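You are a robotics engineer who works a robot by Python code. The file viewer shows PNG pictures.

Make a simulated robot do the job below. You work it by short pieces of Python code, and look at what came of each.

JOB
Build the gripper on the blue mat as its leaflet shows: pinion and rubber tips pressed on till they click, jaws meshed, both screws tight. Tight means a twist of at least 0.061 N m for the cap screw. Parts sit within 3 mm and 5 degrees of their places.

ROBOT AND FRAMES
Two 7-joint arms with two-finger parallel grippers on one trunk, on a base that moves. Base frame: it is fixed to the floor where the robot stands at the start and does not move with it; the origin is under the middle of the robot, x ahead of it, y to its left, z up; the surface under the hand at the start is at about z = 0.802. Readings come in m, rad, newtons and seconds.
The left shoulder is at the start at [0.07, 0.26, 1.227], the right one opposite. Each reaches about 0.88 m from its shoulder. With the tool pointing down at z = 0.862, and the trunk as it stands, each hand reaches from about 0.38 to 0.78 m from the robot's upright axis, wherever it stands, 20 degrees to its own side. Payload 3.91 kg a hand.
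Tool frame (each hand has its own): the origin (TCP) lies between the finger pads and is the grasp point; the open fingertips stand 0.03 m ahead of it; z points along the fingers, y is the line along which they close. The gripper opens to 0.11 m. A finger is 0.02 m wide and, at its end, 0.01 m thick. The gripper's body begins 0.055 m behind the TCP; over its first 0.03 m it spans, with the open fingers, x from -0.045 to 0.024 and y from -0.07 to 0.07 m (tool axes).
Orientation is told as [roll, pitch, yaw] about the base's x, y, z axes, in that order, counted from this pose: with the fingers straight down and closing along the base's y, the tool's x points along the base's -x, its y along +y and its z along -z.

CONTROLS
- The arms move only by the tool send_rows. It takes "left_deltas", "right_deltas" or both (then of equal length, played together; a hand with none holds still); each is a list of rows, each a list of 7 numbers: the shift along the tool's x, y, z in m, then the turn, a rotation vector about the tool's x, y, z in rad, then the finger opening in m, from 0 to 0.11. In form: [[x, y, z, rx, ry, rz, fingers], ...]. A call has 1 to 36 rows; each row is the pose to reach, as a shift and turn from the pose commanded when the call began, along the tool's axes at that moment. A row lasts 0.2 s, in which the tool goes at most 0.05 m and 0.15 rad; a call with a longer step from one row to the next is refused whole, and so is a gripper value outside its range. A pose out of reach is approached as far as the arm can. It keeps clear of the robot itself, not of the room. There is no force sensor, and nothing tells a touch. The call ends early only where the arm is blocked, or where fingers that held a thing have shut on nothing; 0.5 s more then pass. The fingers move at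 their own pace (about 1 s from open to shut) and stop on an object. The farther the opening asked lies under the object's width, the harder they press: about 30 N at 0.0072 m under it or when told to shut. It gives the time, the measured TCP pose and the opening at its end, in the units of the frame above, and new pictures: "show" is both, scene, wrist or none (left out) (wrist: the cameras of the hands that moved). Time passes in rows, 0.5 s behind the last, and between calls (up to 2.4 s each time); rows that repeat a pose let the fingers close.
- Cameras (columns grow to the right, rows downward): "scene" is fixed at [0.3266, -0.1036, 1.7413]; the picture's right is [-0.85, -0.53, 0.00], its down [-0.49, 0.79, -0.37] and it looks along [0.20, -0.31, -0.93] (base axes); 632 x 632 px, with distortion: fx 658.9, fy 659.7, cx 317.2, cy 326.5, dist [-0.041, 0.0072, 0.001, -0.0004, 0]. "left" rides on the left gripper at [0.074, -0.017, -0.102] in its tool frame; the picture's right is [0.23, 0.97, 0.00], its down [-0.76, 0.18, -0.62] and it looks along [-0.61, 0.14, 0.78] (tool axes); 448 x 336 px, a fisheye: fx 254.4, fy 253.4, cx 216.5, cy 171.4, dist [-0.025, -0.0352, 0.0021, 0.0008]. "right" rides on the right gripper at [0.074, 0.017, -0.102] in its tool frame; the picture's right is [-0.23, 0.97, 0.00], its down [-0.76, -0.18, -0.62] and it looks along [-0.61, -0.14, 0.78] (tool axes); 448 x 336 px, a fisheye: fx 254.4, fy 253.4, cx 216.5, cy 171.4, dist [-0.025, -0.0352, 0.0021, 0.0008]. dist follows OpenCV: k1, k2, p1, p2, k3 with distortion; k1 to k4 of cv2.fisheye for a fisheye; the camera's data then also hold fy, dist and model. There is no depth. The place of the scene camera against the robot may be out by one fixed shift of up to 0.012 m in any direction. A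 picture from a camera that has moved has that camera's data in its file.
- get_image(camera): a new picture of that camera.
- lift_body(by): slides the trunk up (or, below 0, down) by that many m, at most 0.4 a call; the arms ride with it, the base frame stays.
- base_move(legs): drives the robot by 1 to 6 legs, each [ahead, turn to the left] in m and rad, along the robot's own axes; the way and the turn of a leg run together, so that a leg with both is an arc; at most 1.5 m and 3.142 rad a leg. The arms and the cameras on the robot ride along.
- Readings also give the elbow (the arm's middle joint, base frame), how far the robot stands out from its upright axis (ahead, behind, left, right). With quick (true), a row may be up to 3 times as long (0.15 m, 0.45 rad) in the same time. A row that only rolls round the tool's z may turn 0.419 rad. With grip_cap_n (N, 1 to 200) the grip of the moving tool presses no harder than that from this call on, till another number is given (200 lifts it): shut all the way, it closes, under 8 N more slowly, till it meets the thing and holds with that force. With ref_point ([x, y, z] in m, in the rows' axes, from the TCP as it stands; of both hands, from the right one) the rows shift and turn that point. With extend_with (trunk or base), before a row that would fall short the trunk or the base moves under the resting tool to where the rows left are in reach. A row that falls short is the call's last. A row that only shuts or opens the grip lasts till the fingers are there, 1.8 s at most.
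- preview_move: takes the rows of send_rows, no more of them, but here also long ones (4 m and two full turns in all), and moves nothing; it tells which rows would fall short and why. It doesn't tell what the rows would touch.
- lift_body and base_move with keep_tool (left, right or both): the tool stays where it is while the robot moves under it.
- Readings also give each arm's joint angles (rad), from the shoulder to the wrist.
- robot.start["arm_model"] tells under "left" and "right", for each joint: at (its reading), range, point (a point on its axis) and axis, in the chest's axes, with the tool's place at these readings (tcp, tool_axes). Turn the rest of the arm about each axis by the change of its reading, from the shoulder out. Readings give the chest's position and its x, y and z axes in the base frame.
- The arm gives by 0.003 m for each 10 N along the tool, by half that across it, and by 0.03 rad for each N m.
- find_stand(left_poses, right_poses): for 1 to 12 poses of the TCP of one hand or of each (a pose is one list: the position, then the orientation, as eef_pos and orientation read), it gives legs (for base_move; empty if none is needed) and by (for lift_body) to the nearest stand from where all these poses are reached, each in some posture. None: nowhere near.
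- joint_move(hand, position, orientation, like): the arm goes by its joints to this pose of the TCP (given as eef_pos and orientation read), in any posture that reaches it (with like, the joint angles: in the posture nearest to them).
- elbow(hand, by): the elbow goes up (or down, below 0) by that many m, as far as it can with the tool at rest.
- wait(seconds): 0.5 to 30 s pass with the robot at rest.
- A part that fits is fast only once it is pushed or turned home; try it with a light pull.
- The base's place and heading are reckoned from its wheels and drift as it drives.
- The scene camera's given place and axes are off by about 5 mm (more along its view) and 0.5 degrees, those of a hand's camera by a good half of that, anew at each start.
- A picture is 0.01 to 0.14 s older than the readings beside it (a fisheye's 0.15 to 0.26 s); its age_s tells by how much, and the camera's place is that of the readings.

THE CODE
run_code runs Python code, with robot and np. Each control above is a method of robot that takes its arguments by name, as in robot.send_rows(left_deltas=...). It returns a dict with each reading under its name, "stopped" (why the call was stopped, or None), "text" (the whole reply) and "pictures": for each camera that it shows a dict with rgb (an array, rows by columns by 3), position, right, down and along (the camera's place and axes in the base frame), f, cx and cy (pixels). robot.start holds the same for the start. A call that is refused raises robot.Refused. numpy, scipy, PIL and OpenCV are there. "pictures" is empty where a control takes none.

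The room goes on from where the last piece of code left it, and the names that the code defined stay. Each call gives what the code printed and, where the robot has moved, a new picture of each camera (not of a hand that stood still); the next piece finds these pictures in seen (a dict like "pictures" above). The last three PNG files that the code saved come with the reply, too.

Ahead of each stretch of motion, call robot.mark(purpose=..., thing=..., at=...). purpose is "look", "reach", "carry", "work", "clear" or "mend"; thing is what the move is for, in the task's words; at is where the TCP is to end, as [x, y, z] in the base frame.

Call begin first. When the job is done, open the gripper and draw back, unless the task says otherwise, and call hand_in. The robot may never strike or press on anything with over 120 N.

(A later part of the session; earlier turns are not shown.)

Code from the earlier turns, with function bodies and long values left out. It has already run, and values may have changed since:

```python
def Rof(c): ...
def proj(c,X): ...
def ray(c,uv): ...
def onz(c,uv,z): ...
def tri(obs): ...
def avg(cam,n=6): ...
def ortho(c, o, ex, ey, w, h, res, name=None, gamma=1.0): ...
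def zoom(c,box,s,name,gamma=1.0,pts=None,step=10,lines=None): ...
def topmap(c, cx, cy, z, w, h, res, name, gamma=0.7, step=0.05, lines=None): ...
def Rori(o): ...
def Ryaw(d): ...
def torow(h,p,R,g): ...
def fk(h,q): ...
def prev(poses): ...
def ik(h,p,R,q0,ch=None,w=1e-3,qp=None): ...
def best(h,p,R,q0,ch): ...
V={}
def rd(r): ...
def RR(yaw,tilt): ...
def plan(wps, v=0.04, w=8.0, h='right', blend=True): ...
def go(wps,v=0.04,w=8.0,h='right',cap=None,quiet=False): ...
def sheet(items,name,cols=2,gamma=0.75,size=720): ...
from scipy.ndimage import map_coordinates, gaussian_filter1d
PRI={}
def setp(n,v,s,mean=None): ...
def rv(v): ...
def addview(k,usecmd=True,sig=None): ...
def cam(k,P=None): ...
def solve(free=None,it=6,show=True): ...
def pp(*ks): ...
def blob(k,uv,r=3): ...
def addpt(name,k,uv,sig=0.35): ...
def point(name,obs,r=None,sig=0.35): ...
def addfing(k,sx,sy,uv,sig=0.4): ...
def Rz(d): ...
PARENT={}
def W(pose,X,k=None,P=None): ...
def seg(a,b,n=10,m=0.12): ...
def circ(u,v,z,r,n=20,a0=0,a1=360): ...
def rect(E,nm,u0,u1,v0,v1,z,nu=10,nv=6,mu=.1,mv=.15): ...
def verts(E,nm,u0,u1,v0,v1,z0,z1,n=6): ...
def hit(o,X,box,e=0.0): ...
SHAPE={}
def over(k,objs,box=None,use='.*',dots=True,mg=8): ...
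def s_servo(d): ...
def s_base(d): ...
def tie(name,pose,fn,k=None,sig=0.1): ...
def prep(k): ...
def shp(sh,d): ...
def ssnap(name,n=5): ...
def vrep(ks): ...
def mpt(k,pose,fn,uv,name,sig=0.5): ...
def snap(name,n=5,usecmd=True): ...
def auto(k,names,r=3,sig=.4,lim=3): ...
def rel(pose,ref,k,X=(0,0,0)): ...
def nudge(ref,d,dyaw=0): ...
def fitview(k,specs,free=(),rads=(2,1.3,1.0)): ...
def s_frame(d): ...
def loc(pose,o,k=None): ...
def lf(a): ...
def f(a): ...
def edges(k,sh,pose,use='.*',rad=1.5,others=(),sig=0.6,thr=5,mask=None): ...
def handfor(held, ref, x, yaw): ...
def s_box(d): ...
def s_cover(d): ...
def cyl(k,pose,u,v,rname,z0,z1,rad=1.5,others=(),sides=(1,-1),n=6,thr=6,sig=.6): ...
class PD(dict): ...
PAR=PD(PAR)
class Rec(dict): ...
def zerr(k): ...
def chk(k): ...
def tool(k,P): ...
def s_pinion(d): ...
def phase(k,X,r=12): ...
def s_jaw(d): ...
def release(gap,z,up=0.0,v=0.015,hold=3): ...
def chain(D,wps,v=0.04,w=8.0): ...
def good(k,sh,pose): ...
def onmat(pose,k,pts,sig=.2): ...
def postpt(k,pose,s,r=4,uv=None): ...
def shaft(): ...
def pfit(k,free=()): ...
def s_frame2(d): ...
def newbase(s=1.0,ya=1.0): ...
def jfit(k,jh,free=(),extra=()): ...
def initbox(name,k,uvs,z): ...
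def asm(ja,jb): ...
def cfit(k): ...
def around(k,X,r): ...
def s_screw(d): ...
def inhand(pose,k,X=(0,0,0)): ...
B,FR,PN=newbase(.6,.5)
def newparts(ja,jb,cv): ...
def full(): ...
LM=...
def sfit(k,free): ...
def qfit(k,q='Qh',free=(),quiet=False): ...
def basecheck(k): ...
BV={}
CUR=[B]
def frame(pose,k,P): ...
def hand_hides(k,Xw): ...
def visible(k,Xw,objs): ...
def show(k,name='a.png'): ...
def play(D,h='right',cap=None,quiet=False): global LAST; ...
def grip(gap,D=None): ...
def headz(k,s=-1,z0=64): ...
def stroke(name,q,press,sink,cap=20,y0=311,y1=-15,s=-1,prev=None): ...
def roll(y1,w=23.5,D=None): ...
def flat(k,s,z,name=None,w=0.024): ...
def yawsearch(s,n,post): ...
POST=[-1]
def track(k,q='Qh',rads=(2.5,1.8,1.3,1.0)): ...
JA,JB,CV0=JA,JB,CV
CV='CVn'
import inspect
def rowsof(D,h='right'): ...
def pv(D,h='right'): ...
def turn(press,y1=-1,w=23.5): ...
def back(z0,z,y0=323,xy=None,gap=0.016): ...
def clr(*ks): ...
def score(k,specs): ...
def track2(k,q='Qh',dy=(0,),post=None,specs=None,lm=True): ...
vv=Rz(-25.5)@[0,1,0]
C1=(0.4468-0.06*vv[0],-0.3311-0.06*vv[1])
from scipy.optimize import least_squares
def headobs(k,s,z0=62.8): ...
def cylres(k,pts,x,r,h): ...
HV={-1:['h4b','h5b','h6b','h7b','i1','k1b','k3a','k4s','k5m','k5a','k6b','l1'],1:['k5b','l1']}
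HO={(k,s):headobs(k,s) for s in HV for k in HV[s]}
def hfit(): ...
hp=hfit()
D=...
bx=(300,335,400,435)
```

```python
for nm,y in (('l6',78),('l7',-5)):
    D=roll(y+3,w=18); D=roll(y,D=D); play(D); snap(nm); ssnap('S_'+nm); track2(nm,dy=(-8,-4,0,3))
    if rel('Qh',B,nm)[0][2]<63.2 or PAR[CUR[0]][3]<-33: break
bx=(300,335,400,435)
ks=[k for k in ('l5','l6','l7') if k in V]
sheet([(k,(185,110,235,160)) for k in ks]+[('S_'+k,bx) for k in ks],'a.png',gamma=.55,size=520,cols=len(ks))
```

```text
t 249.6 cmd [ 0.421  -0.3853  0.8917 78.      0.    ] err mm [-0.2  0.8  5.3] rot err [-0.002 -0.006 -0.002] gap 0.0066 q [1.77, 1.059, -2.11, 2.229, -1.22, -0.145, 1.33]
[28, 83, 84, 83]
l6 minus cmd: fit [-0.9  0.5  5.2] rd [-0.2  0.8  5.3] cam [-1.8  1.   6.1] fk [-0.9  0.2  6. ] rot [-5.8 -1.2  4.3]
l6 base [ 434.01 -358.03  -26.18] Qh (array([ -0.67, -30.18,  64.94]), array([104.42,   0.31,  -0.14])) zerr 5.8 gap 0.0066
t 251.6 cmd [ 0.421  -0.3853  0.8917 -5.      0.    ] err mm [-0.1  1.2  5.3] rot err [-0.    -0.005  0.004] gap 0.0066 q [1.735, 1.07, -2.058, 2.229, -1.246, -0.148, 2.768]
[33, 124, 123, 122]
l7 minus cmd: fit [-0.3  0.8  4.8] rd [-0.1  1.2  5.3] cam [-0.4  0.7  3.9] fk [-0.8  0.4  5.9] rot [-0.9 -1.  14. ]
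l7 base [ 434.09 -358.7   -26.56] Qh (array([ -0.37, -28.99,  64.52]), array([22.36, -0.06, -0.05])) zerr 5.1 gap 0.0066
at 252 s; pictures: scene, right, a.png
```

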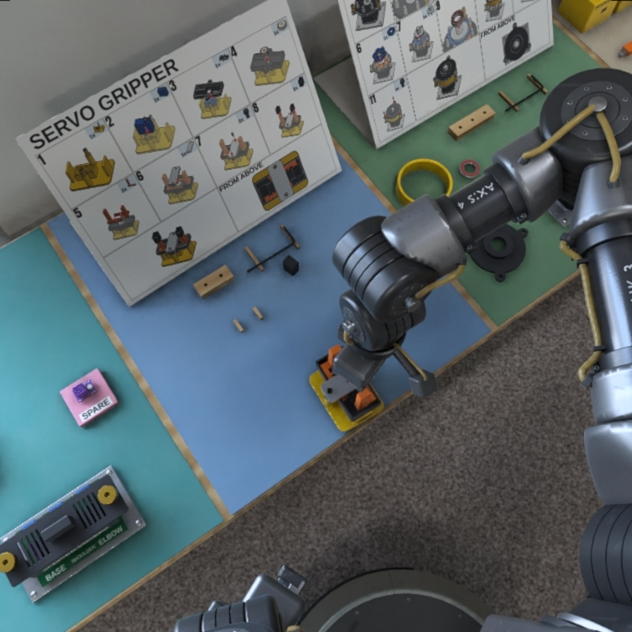

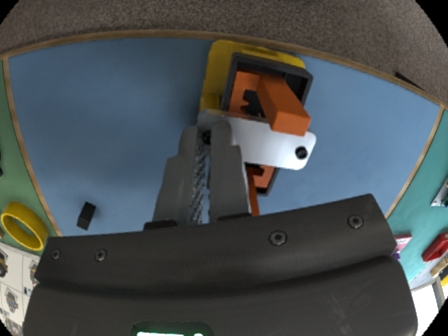

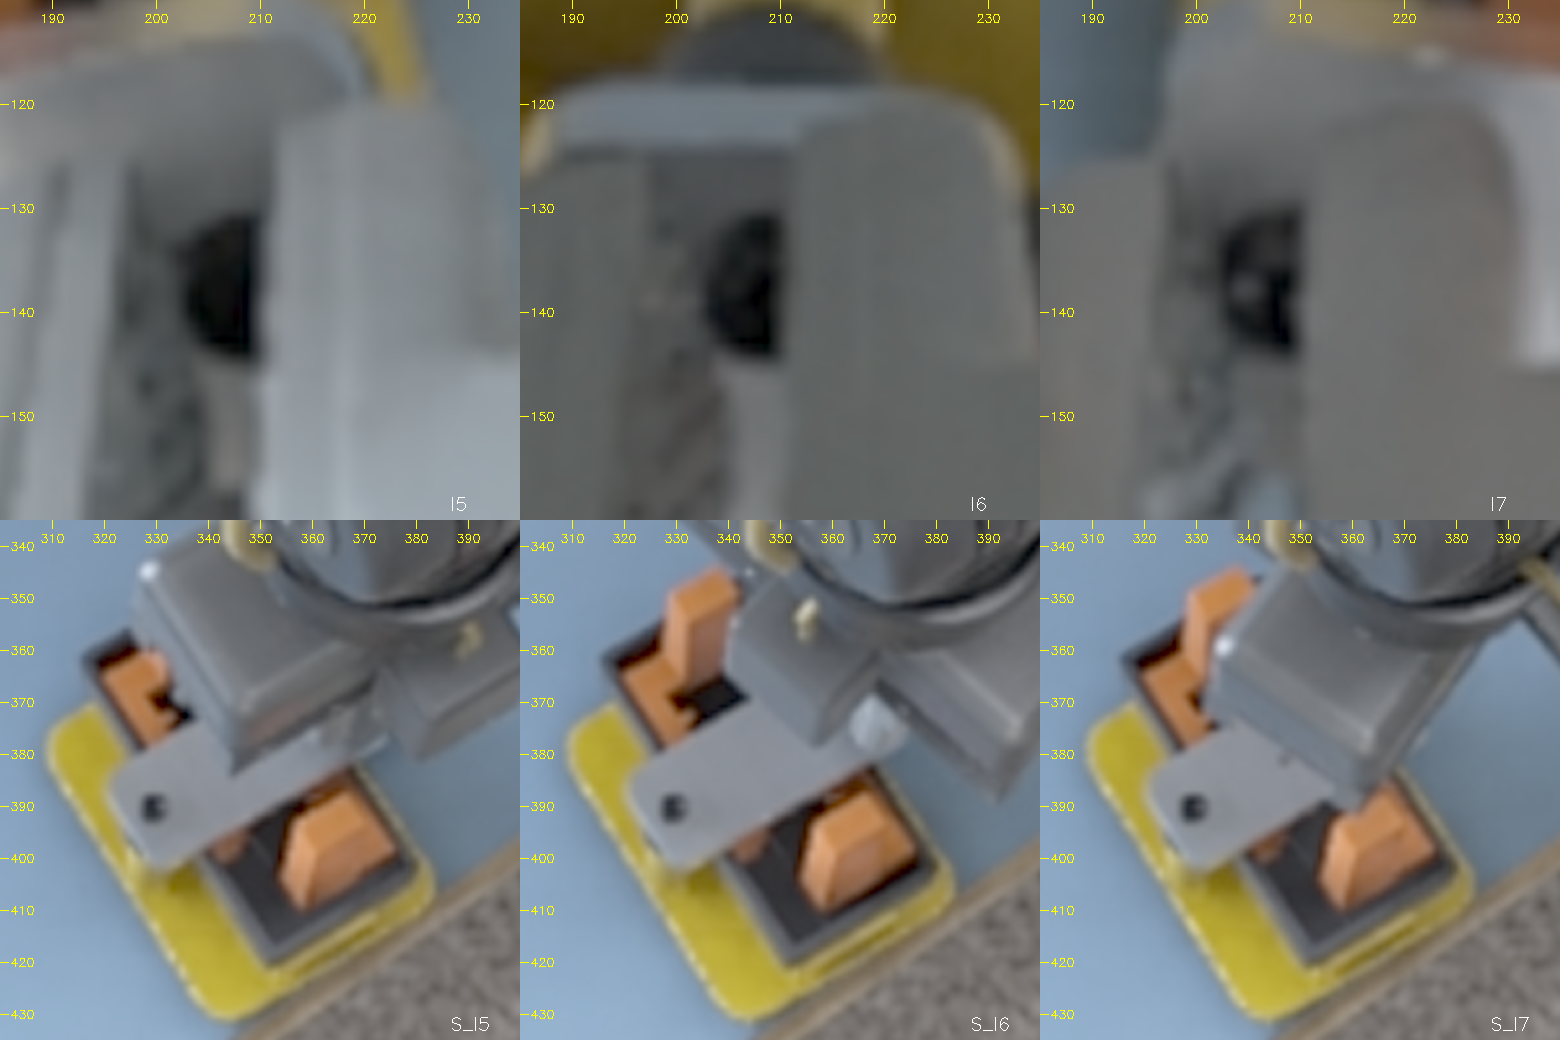

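```python
D=back(0.8966,0.8972,230,xy=C1); D=roll(233,D=D)
play(D); snap('l8'); ssnap('S_l8'); track2('l8',dy=(-2,2)); headz('l8',-1,63)
def hz(k,s):
    P_=headobs(k,s); x=hp[0:3] if s<0 else hp[3:6]
    return least_squares(lambda z:cylres(k,P_,[x[0],x[1],z[0]],hp[6],hp[7]),[63],loss='soft_l1',f_scale=0.3).x[0].round(2)
print([(k,s,hz(k,s)) for k in ('l1','l8') for s in (-1,1)])
sheet([('l1',(180,115,230,165)),('l8',(180,115,230,165)),('l1',(135,20,195,80)),('l8',(135,20,195,80))],'a.png',gamma=.55,size=600,cols=2)
```

```text
t 255.2 cmd [  0.421   -0.3853   0.8972 233.       0.016 ] err mm [-0.1 -0.   2. ] rot err [-0.001  0.003  0.002] gap 0.0158 q [1.794, 1.049, -2.143, 2.227, -1.203, -0.138, -1.377]
[143, 144]
l8 minus cmd: fit [-0.2  0.2  0.4] rd [-0.1 -0.   2. ] cam [-0.4 -0.4  0.8] fk [0.4 0.7 2.1] rot [ -4.9   3.5 -14. ]
l8 base [ 433.73 -358.71  -26.39] Qh (array([  0.02, -29.67,  65.64]), array([-101.41,   -0.35,    0.01])) zerr 1.6 gap 0.0158
l8 head underside at [ -0.09 -29.99  62.72] in hand [  0.42  -0.04 -33.43]
[('l1', -1, np.float64(62.38)), ('l1', 1, np.float64(62.93)), ('l8', -1, np.float64(62.48)), ('l8', 1, np.float64(63.06))]
at 255 s; pictures: scene, right, a.png
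```

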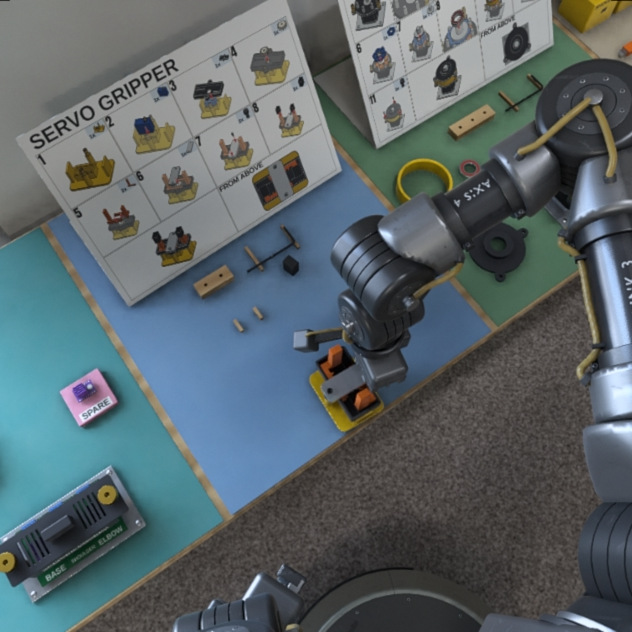

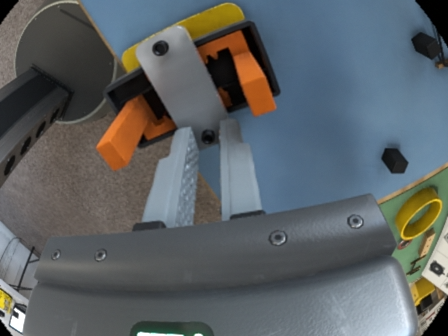

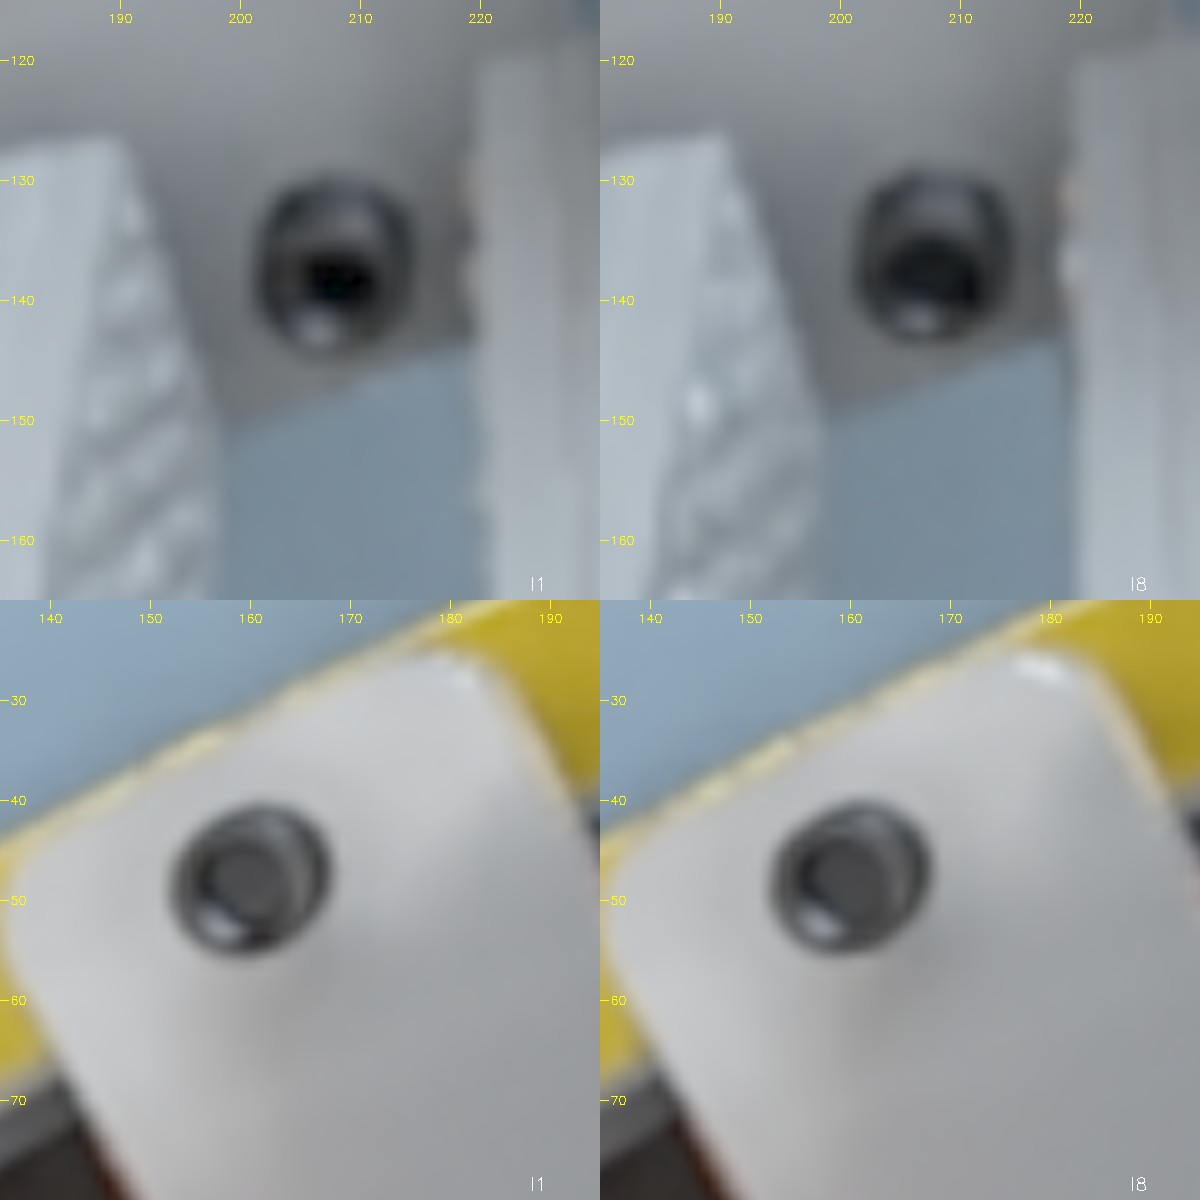

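```python
D=plan([(None,None,0.8959)]); D=grip(0.0,D); play(D); snap('m1'); ssnap('S_m1'); track2('m1',dy=(0,))
D=plan([(None,None,0.8959-0.0057),(None,None,0.8959-0.006)],v=[0.003,0.0003]); play(D); snap('m2'); ssnap('S_m2'); track2('m2',dy=(0,))
for nm,y in (('m3',208),('m4',183),('m5',154)):
    D=roll(y+1.5,w=8); D=roll(y,D=D); play(D); snap(nm); ssnap('S_'+nm); track2(nm,dy=(-8,-4,0))
bx=(300,335,400,435)
sheet([(k,(185,110,235,160)) for k in ('m1','m2','m3','m4','m5')]+[('S_m5',bx)],'a.png',gamma=.55,size=520,cols=3)
```

```text
t 256.4 cmd [  0.421   -0.3853   0.8959 233.       0.    ] err mm [-0.4 -0.8  0.6] rot err [-0.002  0.001  0.005] gap 0.0067 q [1.791, 1.049, -2.143, 2.227, -1.203, -0.14, -1.379]
[148]
m1 minus cmd: fit [-1.   0.3  0.8] rd [-0.4 -0.8  0.6] cam [-1.1 -0.1  0.7] fk [-0.7  0.5  2.6] rot [-4.6  3.9  2.6]
m1 base [ 433.75 -358.57  -26.51] Qh (array([ -0.62, -30.06,  64.72]), array([-100.34,   -0.34,   -0.02])) zerr 1.3 gap 0.0067
t 257.1 cmd [  0.421   -0.3853   0.8899 233.       0.    ] err mm [-0.5 -0.7  6.5] rot err [-0.007 -0.001  0.004] gap 0.0067 q [1.785, 1.047, -2.142, 2.224, -1.203, -0.143, -1.381]
[147]
m2 minus cmd: fit [-1.2  0.4  6.7] rd [-0.5 -0.7  6.5] cam [-2.4  0.1  6.6] fk [-1.9  1.5  6.4] rot [-7.5  2.1  4.1]
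m2 base [ 433.63 -358.5   -26.49] Qh (array([ -0.6 , -30.05,  64.65]), array([-100.27,   -0.42,    0.16])) zerr 6.5 gap 0.0067
t 258.6 cmd [  0.421   -0.3853   0.8899 208.       0.    ] err mm [-0.1  2.4  6.7] rot err [-0.002 -0.002  0.002] gap 0.0073 q [1.766, 1.056, -2.112, 2.222, -1.215, -0.145, -0.948]
[33, 140, 138]
m3 minus cmd: fit [-0.2  1.7  6.6] rd [-0.1  2.4  6.7] cam [-1.   0.3  7.1] fk [-0.7  1.9  6.3] rot [-1.1 -4.3 13.9]
m3 base [ 433.89 -358.06  -27.26] Qh (array([  0.06, -28.73,  64.53]), array([-123.95,    0.19,    0.17])) zerr 6.7 gap 0.0073
t 260.1 cmd [  0.421   -0.3853   0.8899 183.       0.    ] err mm [0.4 2.3 6.7] rot err [-0.004 -0.01   0.006] gap 0.0063 q [1.766, 1.056, -2.114, 2.225, -1.213, -0.154, -0.511]
[28, 140, 140]
m4 minus cmd: fit [0.5 1.2 6.6] rd [0.4 2.3 6.7] cam [-0.3  0.9  7.2] fk [0.3 1.4 6.7] rot [ -4.7 -10.5   9.9]
m4 base [ 434.12 -358.51  -27.42] Qh (array([  0.8 , -28.52,  64.51]), array([-149.01,    0.59,    0.3 ])) zerr 6.8 gap 0.0063
t 261.9 cmd [  0.421   -0.3853   0.8899 154.       0.    ] err mm [0.4 1.9 6.7] rot err [-0.003 -0.002  0.003] gap 0.0071 q [1.763, 1.054, -2.114, 2.218, -1.215, -0.148, -0.007]
[39, 36, 121]
m5 minus cmd: fit [-0.3 -0.2  7.1] rd [0.4 1.9 6.7] cam [-0.6 -0.9  6.7] fk [ 0.1 -0.5  6. ] rot [-8.2  0.6  2.7]
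m5 base [ 433.29 -358.89  -27.09] Qh (array([  0.89, -29.56,  65.05]), array([-178.75,    0.18,    0.44])) zerr 6.5 gap 0.0071
at 262 s; pictures: scene, right, a.png
```

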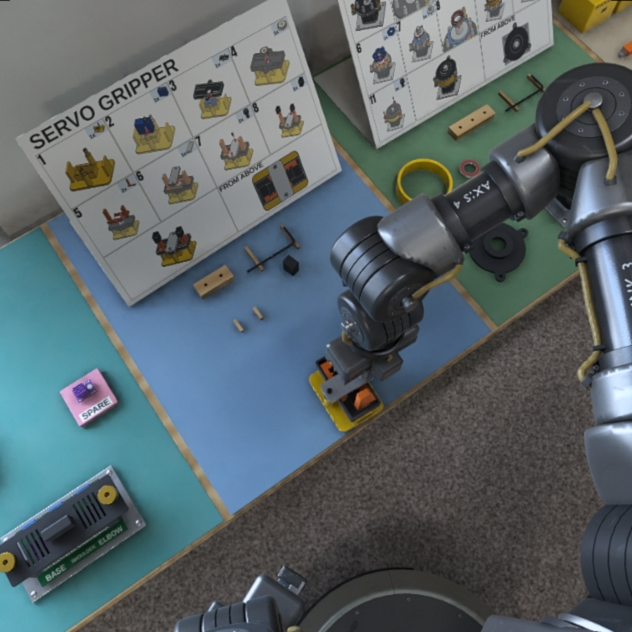

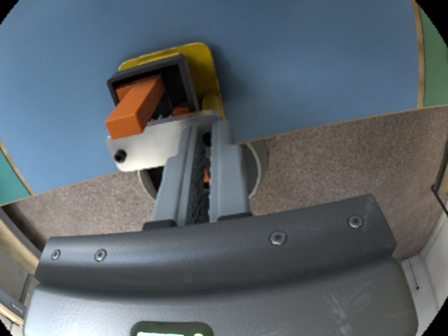

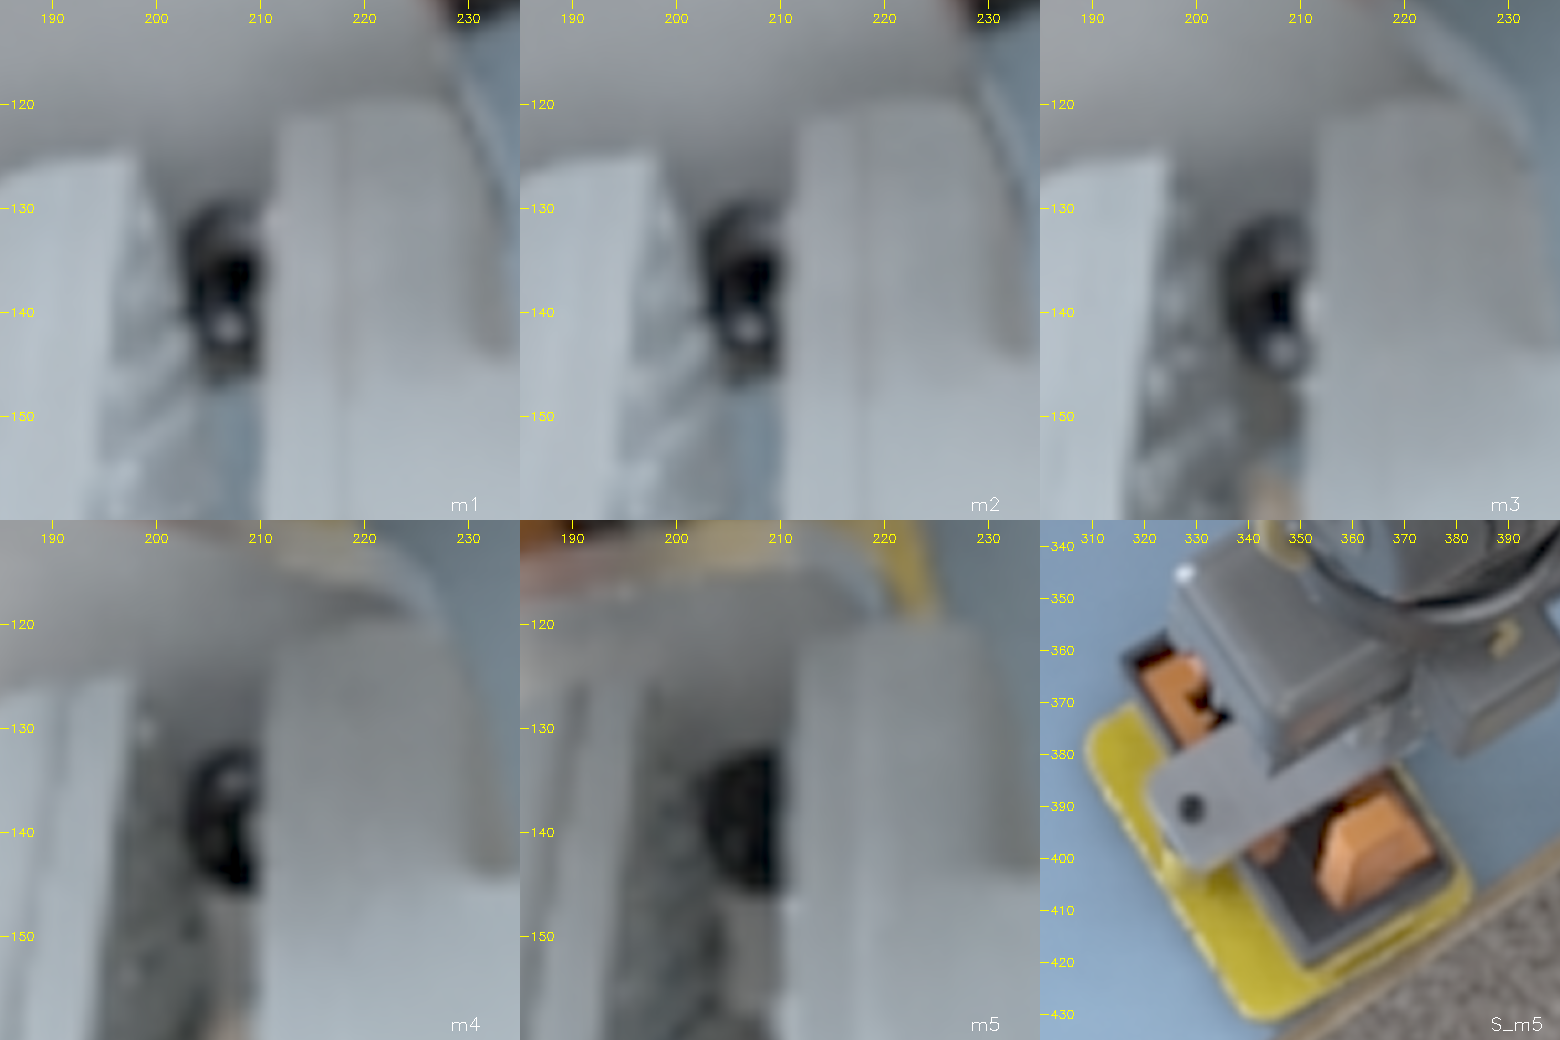

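```python
bp=np.mean([PAR['B_'+k] for k in ('l3','m1','m2','m5')],0); print(bp)
c=(bp[:2]+(Rz(bp[3])@[0.1,0.6,0])[:2])*1e-3
robot.mark(purpose='mend',thing='base',at=[c[0],c[1],0.8885])
D=plan([(None,None,0.8962)],v=0.007); D=grip(0.016,D)
D=chain(D,[(C1[0]+0.003*vv[0],C1[1]+0.003*vv[1],0.904,None,0.02),(c[0],c[1],0.905,bp[3]+180,0.088),(c[0],c[1],0.900,None,0.088),(c[0],c[1],0.889),(c[0],c[1],0.8885)],v=[0.008,0.014,0.0025,0.006,0.0005])
print(D[:,:5]); play(D); POST[0]=0
snap('n1'); ssnap('S_n1'); track2('n1',dy=(0,))
sheet([over('n1',[(s[0],s[1]) for s in full()])],'a.png',gamma=.55,size=800,cols=1)
```

```text
[ 433.4848 -358.7217    0.      -26.6992    0.        0.    ]
[[  0.421   -0.3853   0.8962 154.       0.    ]
 [  0.421   -0.3853   0.8962 154.       0.016 ]
 [  0.4222  -0.3827   0.9035 154.       0.0197]
 [  0.4277  -0.3711   0.9045 153.6709   0.052 ]
 [  0.4336  -0.3588   0.905  153.3166   0.0865]
 [  0.4338  -0.3582   0.9027 153.3008   0.088 ]
 [  0.4338  -0.3582   0.9002 153.3008   0.088 ]
 [  0.4338  -0.3582   0.8947 153.3008   0.088 ]
 [  0.4338  -0.3582   0.889  153.3008   0.088 ]
 [  0.4338  -0.3582   0.8885 153.3008   0.088 ]]
t 264.6 cmd [  0.4338  -0.3582   0.8885 153.3008   0.088 ] err mm [ 0.2 -0.2 -1. ] rot err [-0.004 -0.003  0.   ] gap 0.0886 q [1.716, 0.963, -2.086, 2.199, -1.201, -0.162, 0.079]
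[139]
n1 minus cmd: fit [ 0.3 -0.6  0.9] rd [ 0.2 -0.2 -1. ] cam [ 0.7  0.1 -1.5] fk [-0.6 -0.5 -0.5] rot [-8.2 -2.3  0.5]
n1 base [ 434.24 -359.17  -26.88] Qh (array([-0.17,  0.03, 57.42]), array([-179.79,    0.33,    0.36])) zerr -1.0 gap 0.0886
at 265 s; pictures: scene, right, a.png
```

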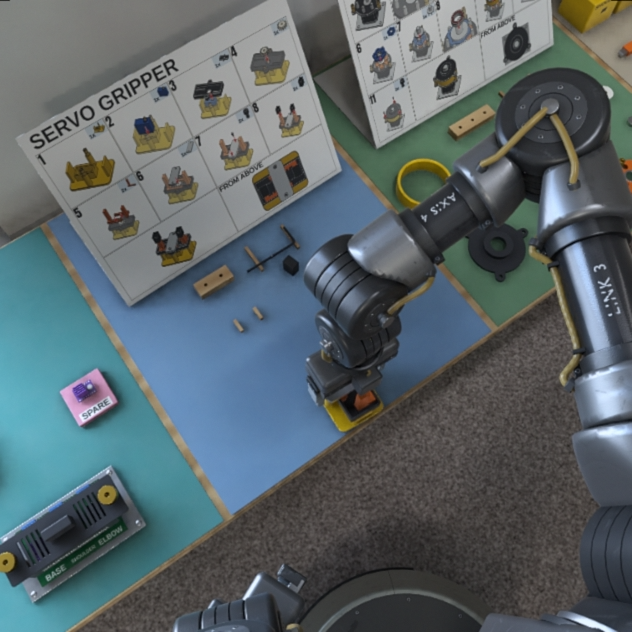

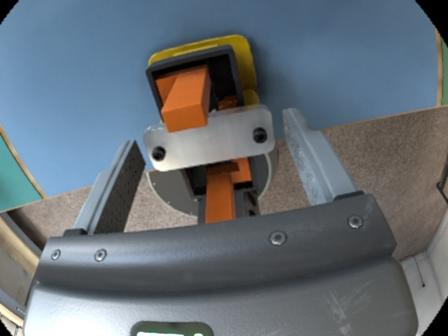

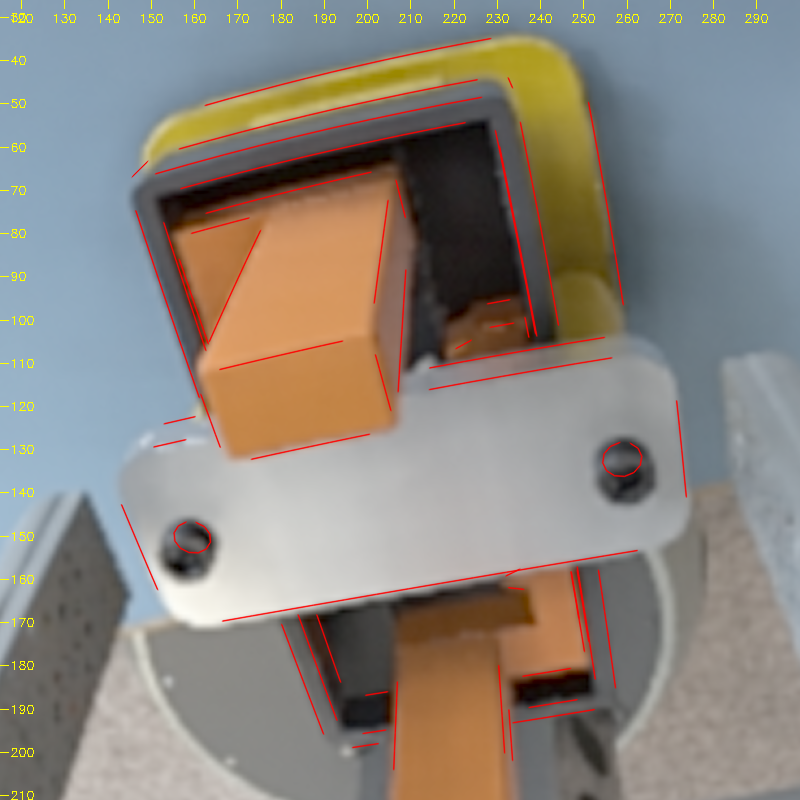

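```python
robot.mark(purpose='mend',thing='base',at=[0.4531,-0.3625,0.8885])
D=grip(0.06); D=chain(D,[(None,None,0.8927),(None,None,0.893)],v=[0.003,0.0003]); play(D,cap=200)
snap('n2'); ssnap('S_n2'); BV['n2']=CUR[0]
clr('n2'); PAR['v_n2'][2]=-4; PRI['v_n2'][1][:]=[2,2,10,10,10,12]; fitview('n2',full(),[],rads=(3,2,1.3,1)); vrep(['n2']); print(rel('Qh',B,'n2'),zerr('n2'))
bx=(300,345,400,445)
sheet([over('n2',[(s[0],s[1]) for s in full()]),('S_n1',bx),('S_n2',bx)],'a.png',gamma=.55,size=520,cols=3)
```

```text
t 265.8 cmd [  0.4338  -0.3582   0.893  153.3008   0.06  ] err mm [ 0.7  0.6 -0.4] rot err [-0.002 -0.001  0.   ] gap 0.076 q [1.726, 0.965, -2.08, 2.204, -1.208, -0.154, 0.084]
n2 minus cmd: fit [ 0.8 -0.3 -5.7] rd [ 0.7  0.6 -0.4] cam [-1.5 -0.7 -1. ] fk [ 0.7  0.1 -0.3] rot [-15.1  -0.8  -0.8]
(array([ 0.18,  0.34, 55.34]), array([-179.86,    0.43,    0.75])) -0.539888569208391
at 266 s; pictures: scene, right, a.png
```

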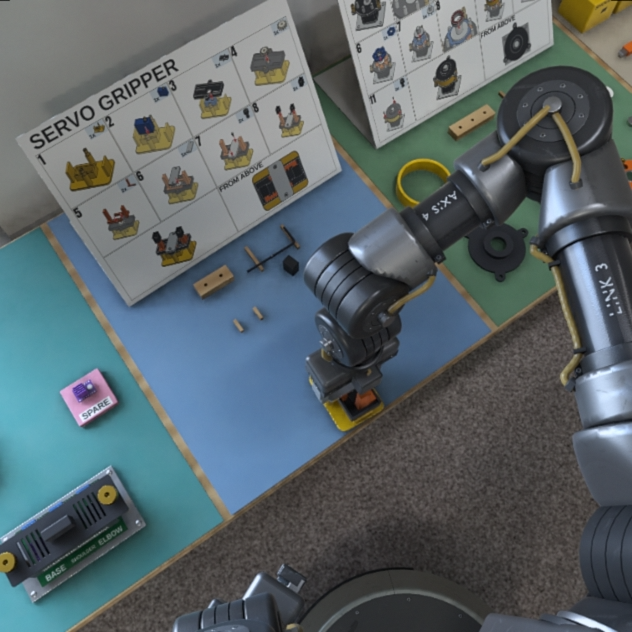

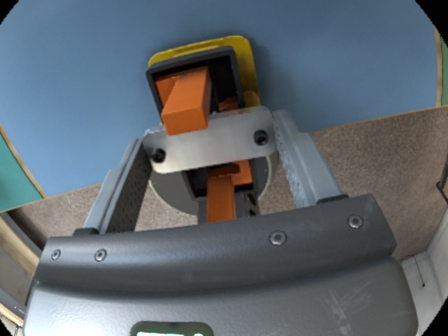

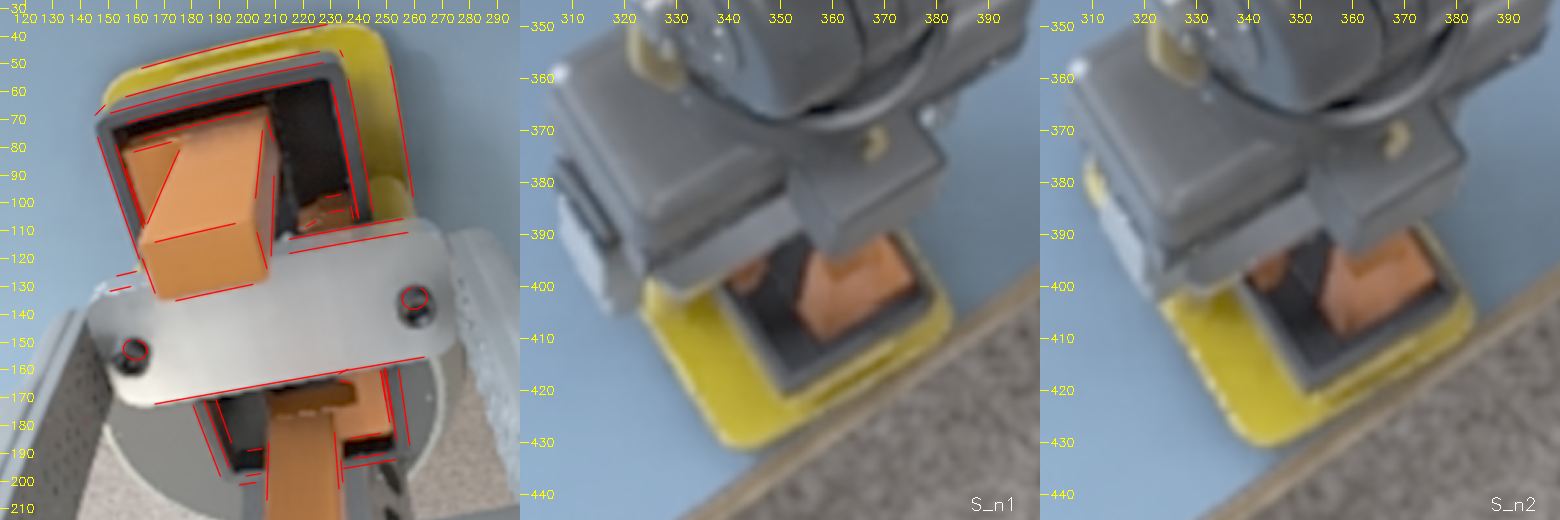

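```python
D=plan([(0.4534,-0.3626,0.893,234.8),(0.4534,-0.3626,0.8875,235.8),(0.4534,-0.3626,0.887,235.8)],v=[0.01,0.003,0.0005],w=8.0)
if pv(D): play(D)
setp('B_n3i',[453.6,-362.9,0,55.7,0,0],[1,1,1e-4,1,1e-4,1e-4]); CUR[0]='B_n3i'
snap('n3'); ssnap('S_n3'); track2('n3',dy=(-2,0,2))
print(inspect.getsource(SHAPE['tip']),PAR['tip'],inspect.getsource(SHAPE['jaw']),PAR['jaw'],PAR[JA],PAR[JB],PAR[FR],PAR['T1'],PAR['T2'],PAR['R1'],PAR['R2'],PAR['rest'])
sheet([over('n3',[(s[0],s[1]) for s in full()])],'a.png',gamma=.55,size=800,cols=1)
```

```text
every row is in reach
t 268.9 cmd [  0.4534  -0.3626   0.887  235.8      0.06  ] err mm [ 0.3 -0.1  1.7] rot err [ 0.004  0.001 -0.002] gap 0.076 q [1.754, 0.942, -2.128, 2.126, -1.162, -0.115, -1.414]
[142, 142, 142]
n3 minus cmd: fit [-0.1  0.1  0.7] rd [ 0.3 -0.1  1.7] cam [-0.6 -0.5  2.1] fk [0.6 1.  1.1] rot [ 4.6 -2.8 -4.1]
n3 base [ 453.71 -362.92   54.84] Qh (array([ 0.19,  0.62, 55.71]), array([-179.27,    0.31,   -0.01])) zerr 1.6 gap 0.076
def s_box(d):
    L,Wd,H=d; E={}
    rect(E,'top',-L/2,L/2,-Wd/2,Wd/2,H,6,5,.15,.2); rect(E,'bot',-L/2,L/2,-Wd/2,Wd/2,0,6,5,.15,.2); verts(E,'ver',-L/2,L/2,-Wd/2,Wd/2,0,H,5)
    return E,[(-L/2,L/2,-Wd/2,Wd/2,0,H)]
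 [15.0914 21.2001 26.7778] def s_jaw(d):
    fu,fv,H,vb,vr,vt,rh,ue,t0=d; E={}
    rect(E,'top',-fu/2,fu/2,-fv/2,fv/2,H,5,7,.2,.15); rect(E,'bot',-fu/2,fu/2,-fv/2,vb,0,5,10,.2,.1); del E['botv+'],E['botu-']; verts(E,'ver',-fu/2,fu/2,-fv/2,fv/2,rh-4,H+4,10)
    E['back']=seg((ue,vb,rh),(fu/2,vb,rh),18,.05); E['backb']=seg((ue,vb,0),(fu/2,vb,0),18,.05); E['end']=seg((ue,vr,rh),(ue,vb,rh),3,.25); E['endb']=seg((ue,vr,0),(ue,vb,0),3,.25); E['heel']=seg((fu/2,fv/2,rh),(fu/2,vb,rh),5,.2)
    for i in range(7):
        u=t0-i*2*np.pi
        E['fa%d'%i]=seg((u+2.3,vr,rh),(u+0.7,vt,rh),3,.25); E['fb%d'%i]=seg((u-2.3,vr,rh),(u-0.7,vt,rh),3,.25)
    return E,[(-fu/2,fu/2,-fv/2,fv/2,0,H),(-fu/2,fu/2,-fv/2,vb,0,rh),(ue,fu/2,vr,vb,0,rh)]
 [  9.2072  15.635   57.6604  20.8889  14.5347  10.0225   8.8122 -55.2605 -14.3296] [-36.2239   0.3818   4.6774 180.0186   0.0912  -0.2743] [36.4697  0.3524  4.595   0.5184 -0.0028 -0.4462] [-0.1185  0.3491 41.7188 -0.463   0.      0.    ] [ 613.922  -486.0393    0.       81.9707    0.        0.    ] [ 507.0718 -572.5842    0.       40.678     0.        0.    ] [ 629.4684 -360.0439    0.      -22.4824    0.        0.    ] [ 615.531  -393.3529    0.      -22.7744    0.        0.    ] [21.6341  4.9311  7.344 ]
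at 269 s; pictures: scene, right, a.png
```

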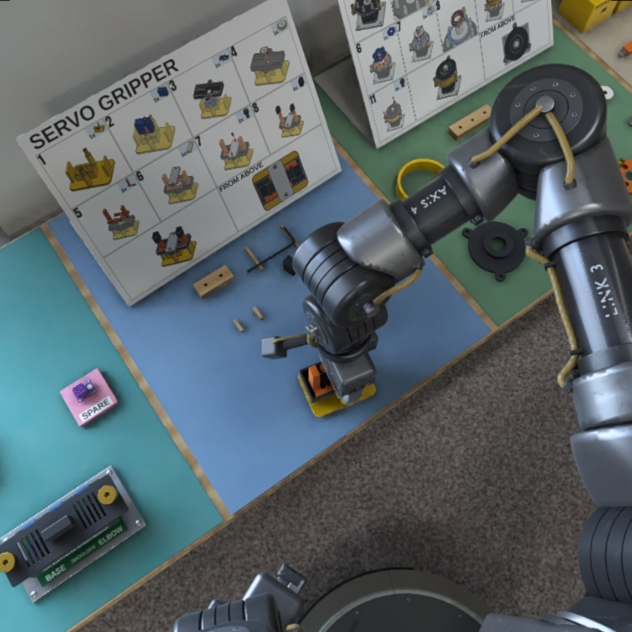

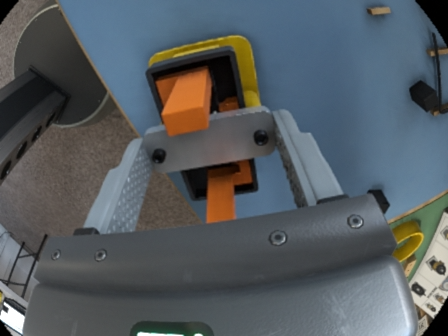

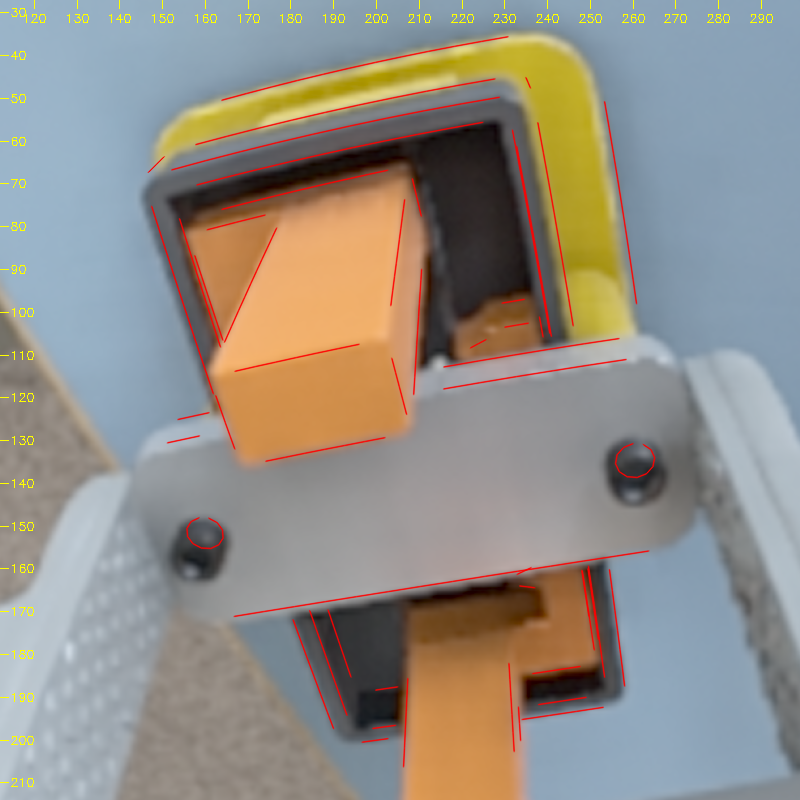

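```python
t2=PAR['T2']; x2,y2=t2[0]*1e-3,t2[1]*1e-3
robot.mark(purpose='reach',thing='first rubber tip',at=[x2,y2,0.847])
D=plan([(None,None,0.8878)]); D=grip(0.088,D)
D=chain(D,[(0.4534,-0.3626,0.900),(0.455,-0.364,0.938),(0.462,-0.385,0.952,233,0.08),(0.485,-0.47,0.945,226,0.05),(x2-0.003,y2+0.012,0.895,221,0.04),(x2,y2,0.868,t2[3]+180,0.038),(x2,y2,0.8478),(x2,y2,0.847)],v=[0.014,0.028,0.03,0.04,0.035,0.022,0.012,0.001])
if pv(D): play(D)
snap('o1'); fitview('o1',[('tip','T2','.*',dict(sig=.7))],[],rads=(3,2,1.3,1)); vrep(['o1']); good('o1','tip','T2'); print(inhand('T2','o1'))
sheet([over('o1',[('tip','T2')],mg=30)],'a.png',gamma=.5,size=700,cols=1)
```

```text
every row is in reach
t 272.5 cmd [  0.5071  -0.5726   0.847  220.678    0.038 ] err mm [ 0.4  0.4 -0.4] rot err [-0.002 -0.003  0.003] gap 0.0394 q [1.665, 1.122, -2.166, 1.438, -1.068, 0.101, -1.955]
o1 minus cmd: fit [-0.9  0.  -0.2] rd [ 0.4  0.4 -0.4] cam [-0.6 -1.1  0.3] fk [0.7 0.1 0.2] rot [-0.4 -0.1  4.7]
('e', 'o1', 'tip', 'T2') 34 0.36
[ -0.65   0.57 -45.29]
at 273 s; pictures: scene, right, a.png
```

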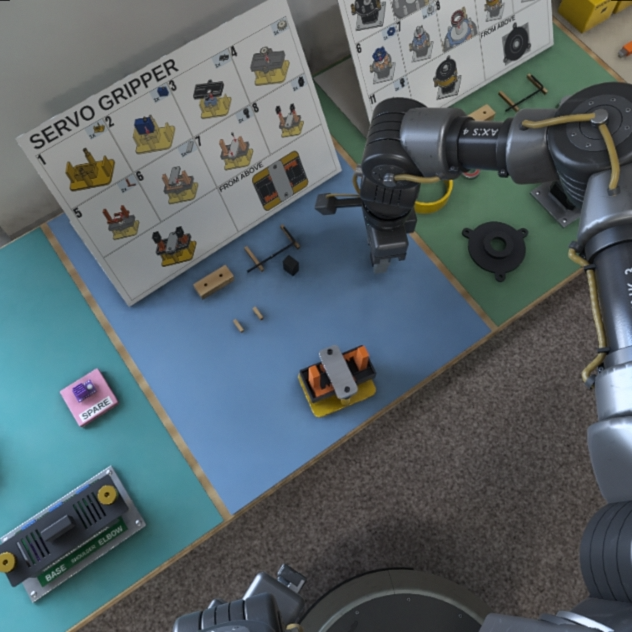

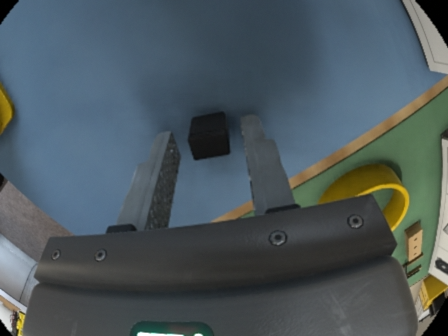

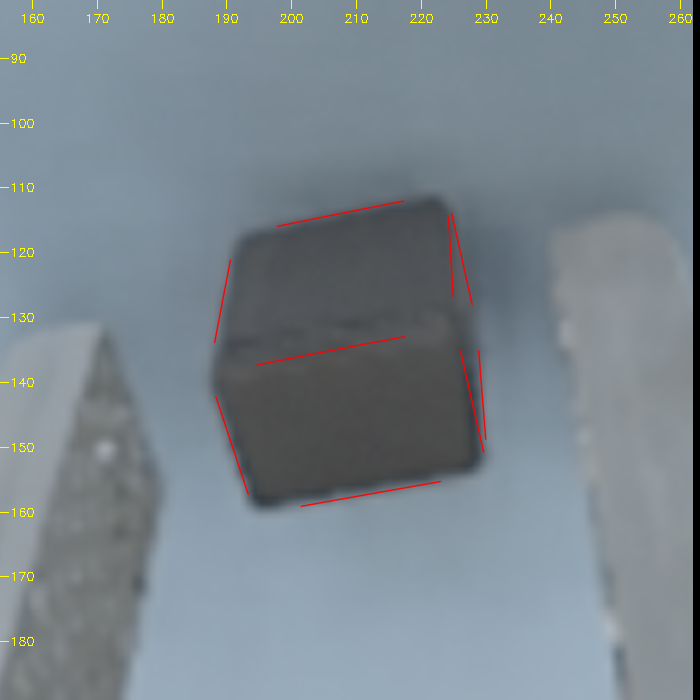

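```python
LM[:]=[l for l in LM if l[1]!='T2']
PARENT['Th']='hand'; setp('Th',[-0.65,0,-45.3,180,0,0],[.6,.4,.5,1,.6,1.0])
p=handfor('Th',JA,[0,0,57.66+4.5],180); print(p)
robot.mark(purpose='carry',thing='first rubber tip',at=[p[0],p[1],p[2]-0.028])
D=grip(0.008)
D=chain(D,[(x2,y2,0.862),(x2-0.008,y2+0.02,0.91,224),(p[0]+0.025,p[1]-0.06,0.958,232),(p[0]+0.003,p[1]-0.008,0.961,p[3]),(p[0],p[1],p[2]+0.0005,p[3]),p],v=[0.015,0.03,0.04,0.025,0.008,0.0005])
if pv(D): play(D,cap=200)
```

```text
(np.float64(0.43166435082428595), np.float64(-0.39226260775563243), np.float64(0.955321661800675), np.float64(234.3935624028768))
every row is in reach
t 275.6 cmd [  0.4317  -0.3923   0.9553 234.3936   0.008 ] err mm [ 0.5  0.4 -0.7] rot err [ 0.005 -0.002  0.001] gap 0.0212 q [1.955, 1.075, -2.108, 2.246, -1.302, 0.021, -1.395]
at 276 s; pictures: scene, right
```

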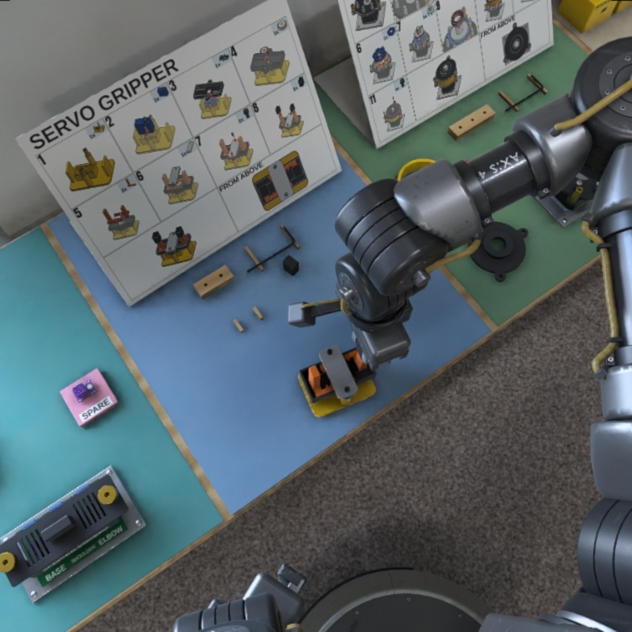

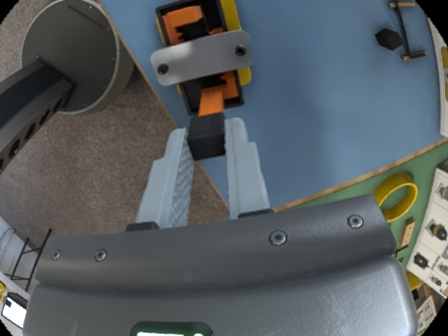

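```python
def tipfit(k,T,J,freeT=True,extra=[],rads=(2.5,1.6,1.1,1.0)):
    if k not in V: snap(k)
    BV[k]=CUR[0]; ze=zerr(k)
    if abs(ze)>1.2: V[k]['tp'][2]=V[k]['cmd'][0][2]+ze*1e-3
    PRI['v_'+k][1][:]=[1,1,1,3,3,8]
    specs=full()+extra+[('tip',T,'(top|bot|ver).*',dict(sig=.7,thr=8))]
    fitview(k,specs,[T] if freeT else [],rads=rads); vrep([k])
    x,a=rel(T,J,k); x=x-[0,0,PAR['jaw'][2]]; print(k,'tip bottom rel jaw top',x.round(2),a,'in hand',PAR[T].round(2),'zerr',round(ze,1),'gap',V[k]['rd']['g']); return x,a
x,a=tipfit('o2','Th',JA)
ob=[(s[0],s[1]) for s in full()]+[('tip','Th')]
sheet([over('o2',ob),over('o2',ob,box=(170,75,260,165)),('o2',(170,75,260,165))],'a.png',gamma=.5,size=520,cols=3)
```

```text
o2 minus cmd: fit [-0.3  0.7 -0.1] rd [ 0.5  0.4 -0.7] cam [-0.5 -0.9  0.1] fk [ 0.6  0.7 -0.2] rot [  2.9  -4.8 -11.8]
o2 tip bottom rel jaw top [-0.68 -0.5   4.43] [179.18  -0.71   0.  ] in hand [ -0.68   0.09 -45.26 179.86   0.03  -0.14] zerr -0.3 gap 0.0212
at 276 s; pictures: a.png
```

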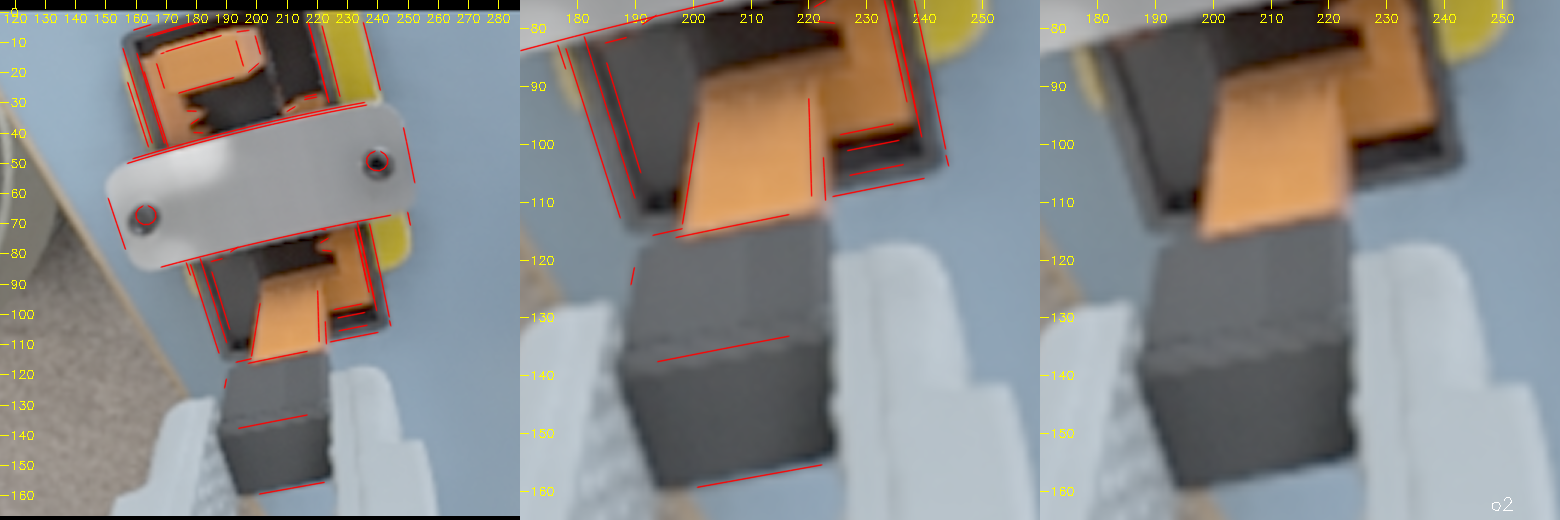

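```python
p=nudge(JA,[0.5,0.4,-3.6],0.8)
go([(p[0],p[1],p[2]+0.0003,p[3]),p],v=[0.002,0.0003])
x,a=tipfit('o3','Th',JA)
sheet([over('o3',ob),over('o3',ob,box=(170,75,260,165)),('o3',(170,75,260,165))],'a.png',gamma=.5,size=520,cols=3)
```

```text
t 276.4 cmd [  0.4317  -0.3929   0.9517 235.1936   0.008 ] err mm [0.9 0.6 0.3] rot err [ 0.004 -0.001 -0.003] gap 0.0212 q [1.944, 1.075, -2.11, 2.241, -1.297, 0.012, -1.412]
o3 minus cmd: fit [-0.2  1.   0.7] rd [0.9 0.6 0.3] cam [-0.4  0.4  0.2] fk [ 0.5  0.9 -0.4] rot [  2.9  -4.  -14.9]
o3 tip bottom rel jaw top [-0.47 -0.14  1.72] [179.8   -0.67   0.06] in hand [ -0.7    0.1  -45.22 179.85   0.05  -0.13] zerr 0.0 gap 0.0212
at 276 s; pictures: scene, right, a.png
```

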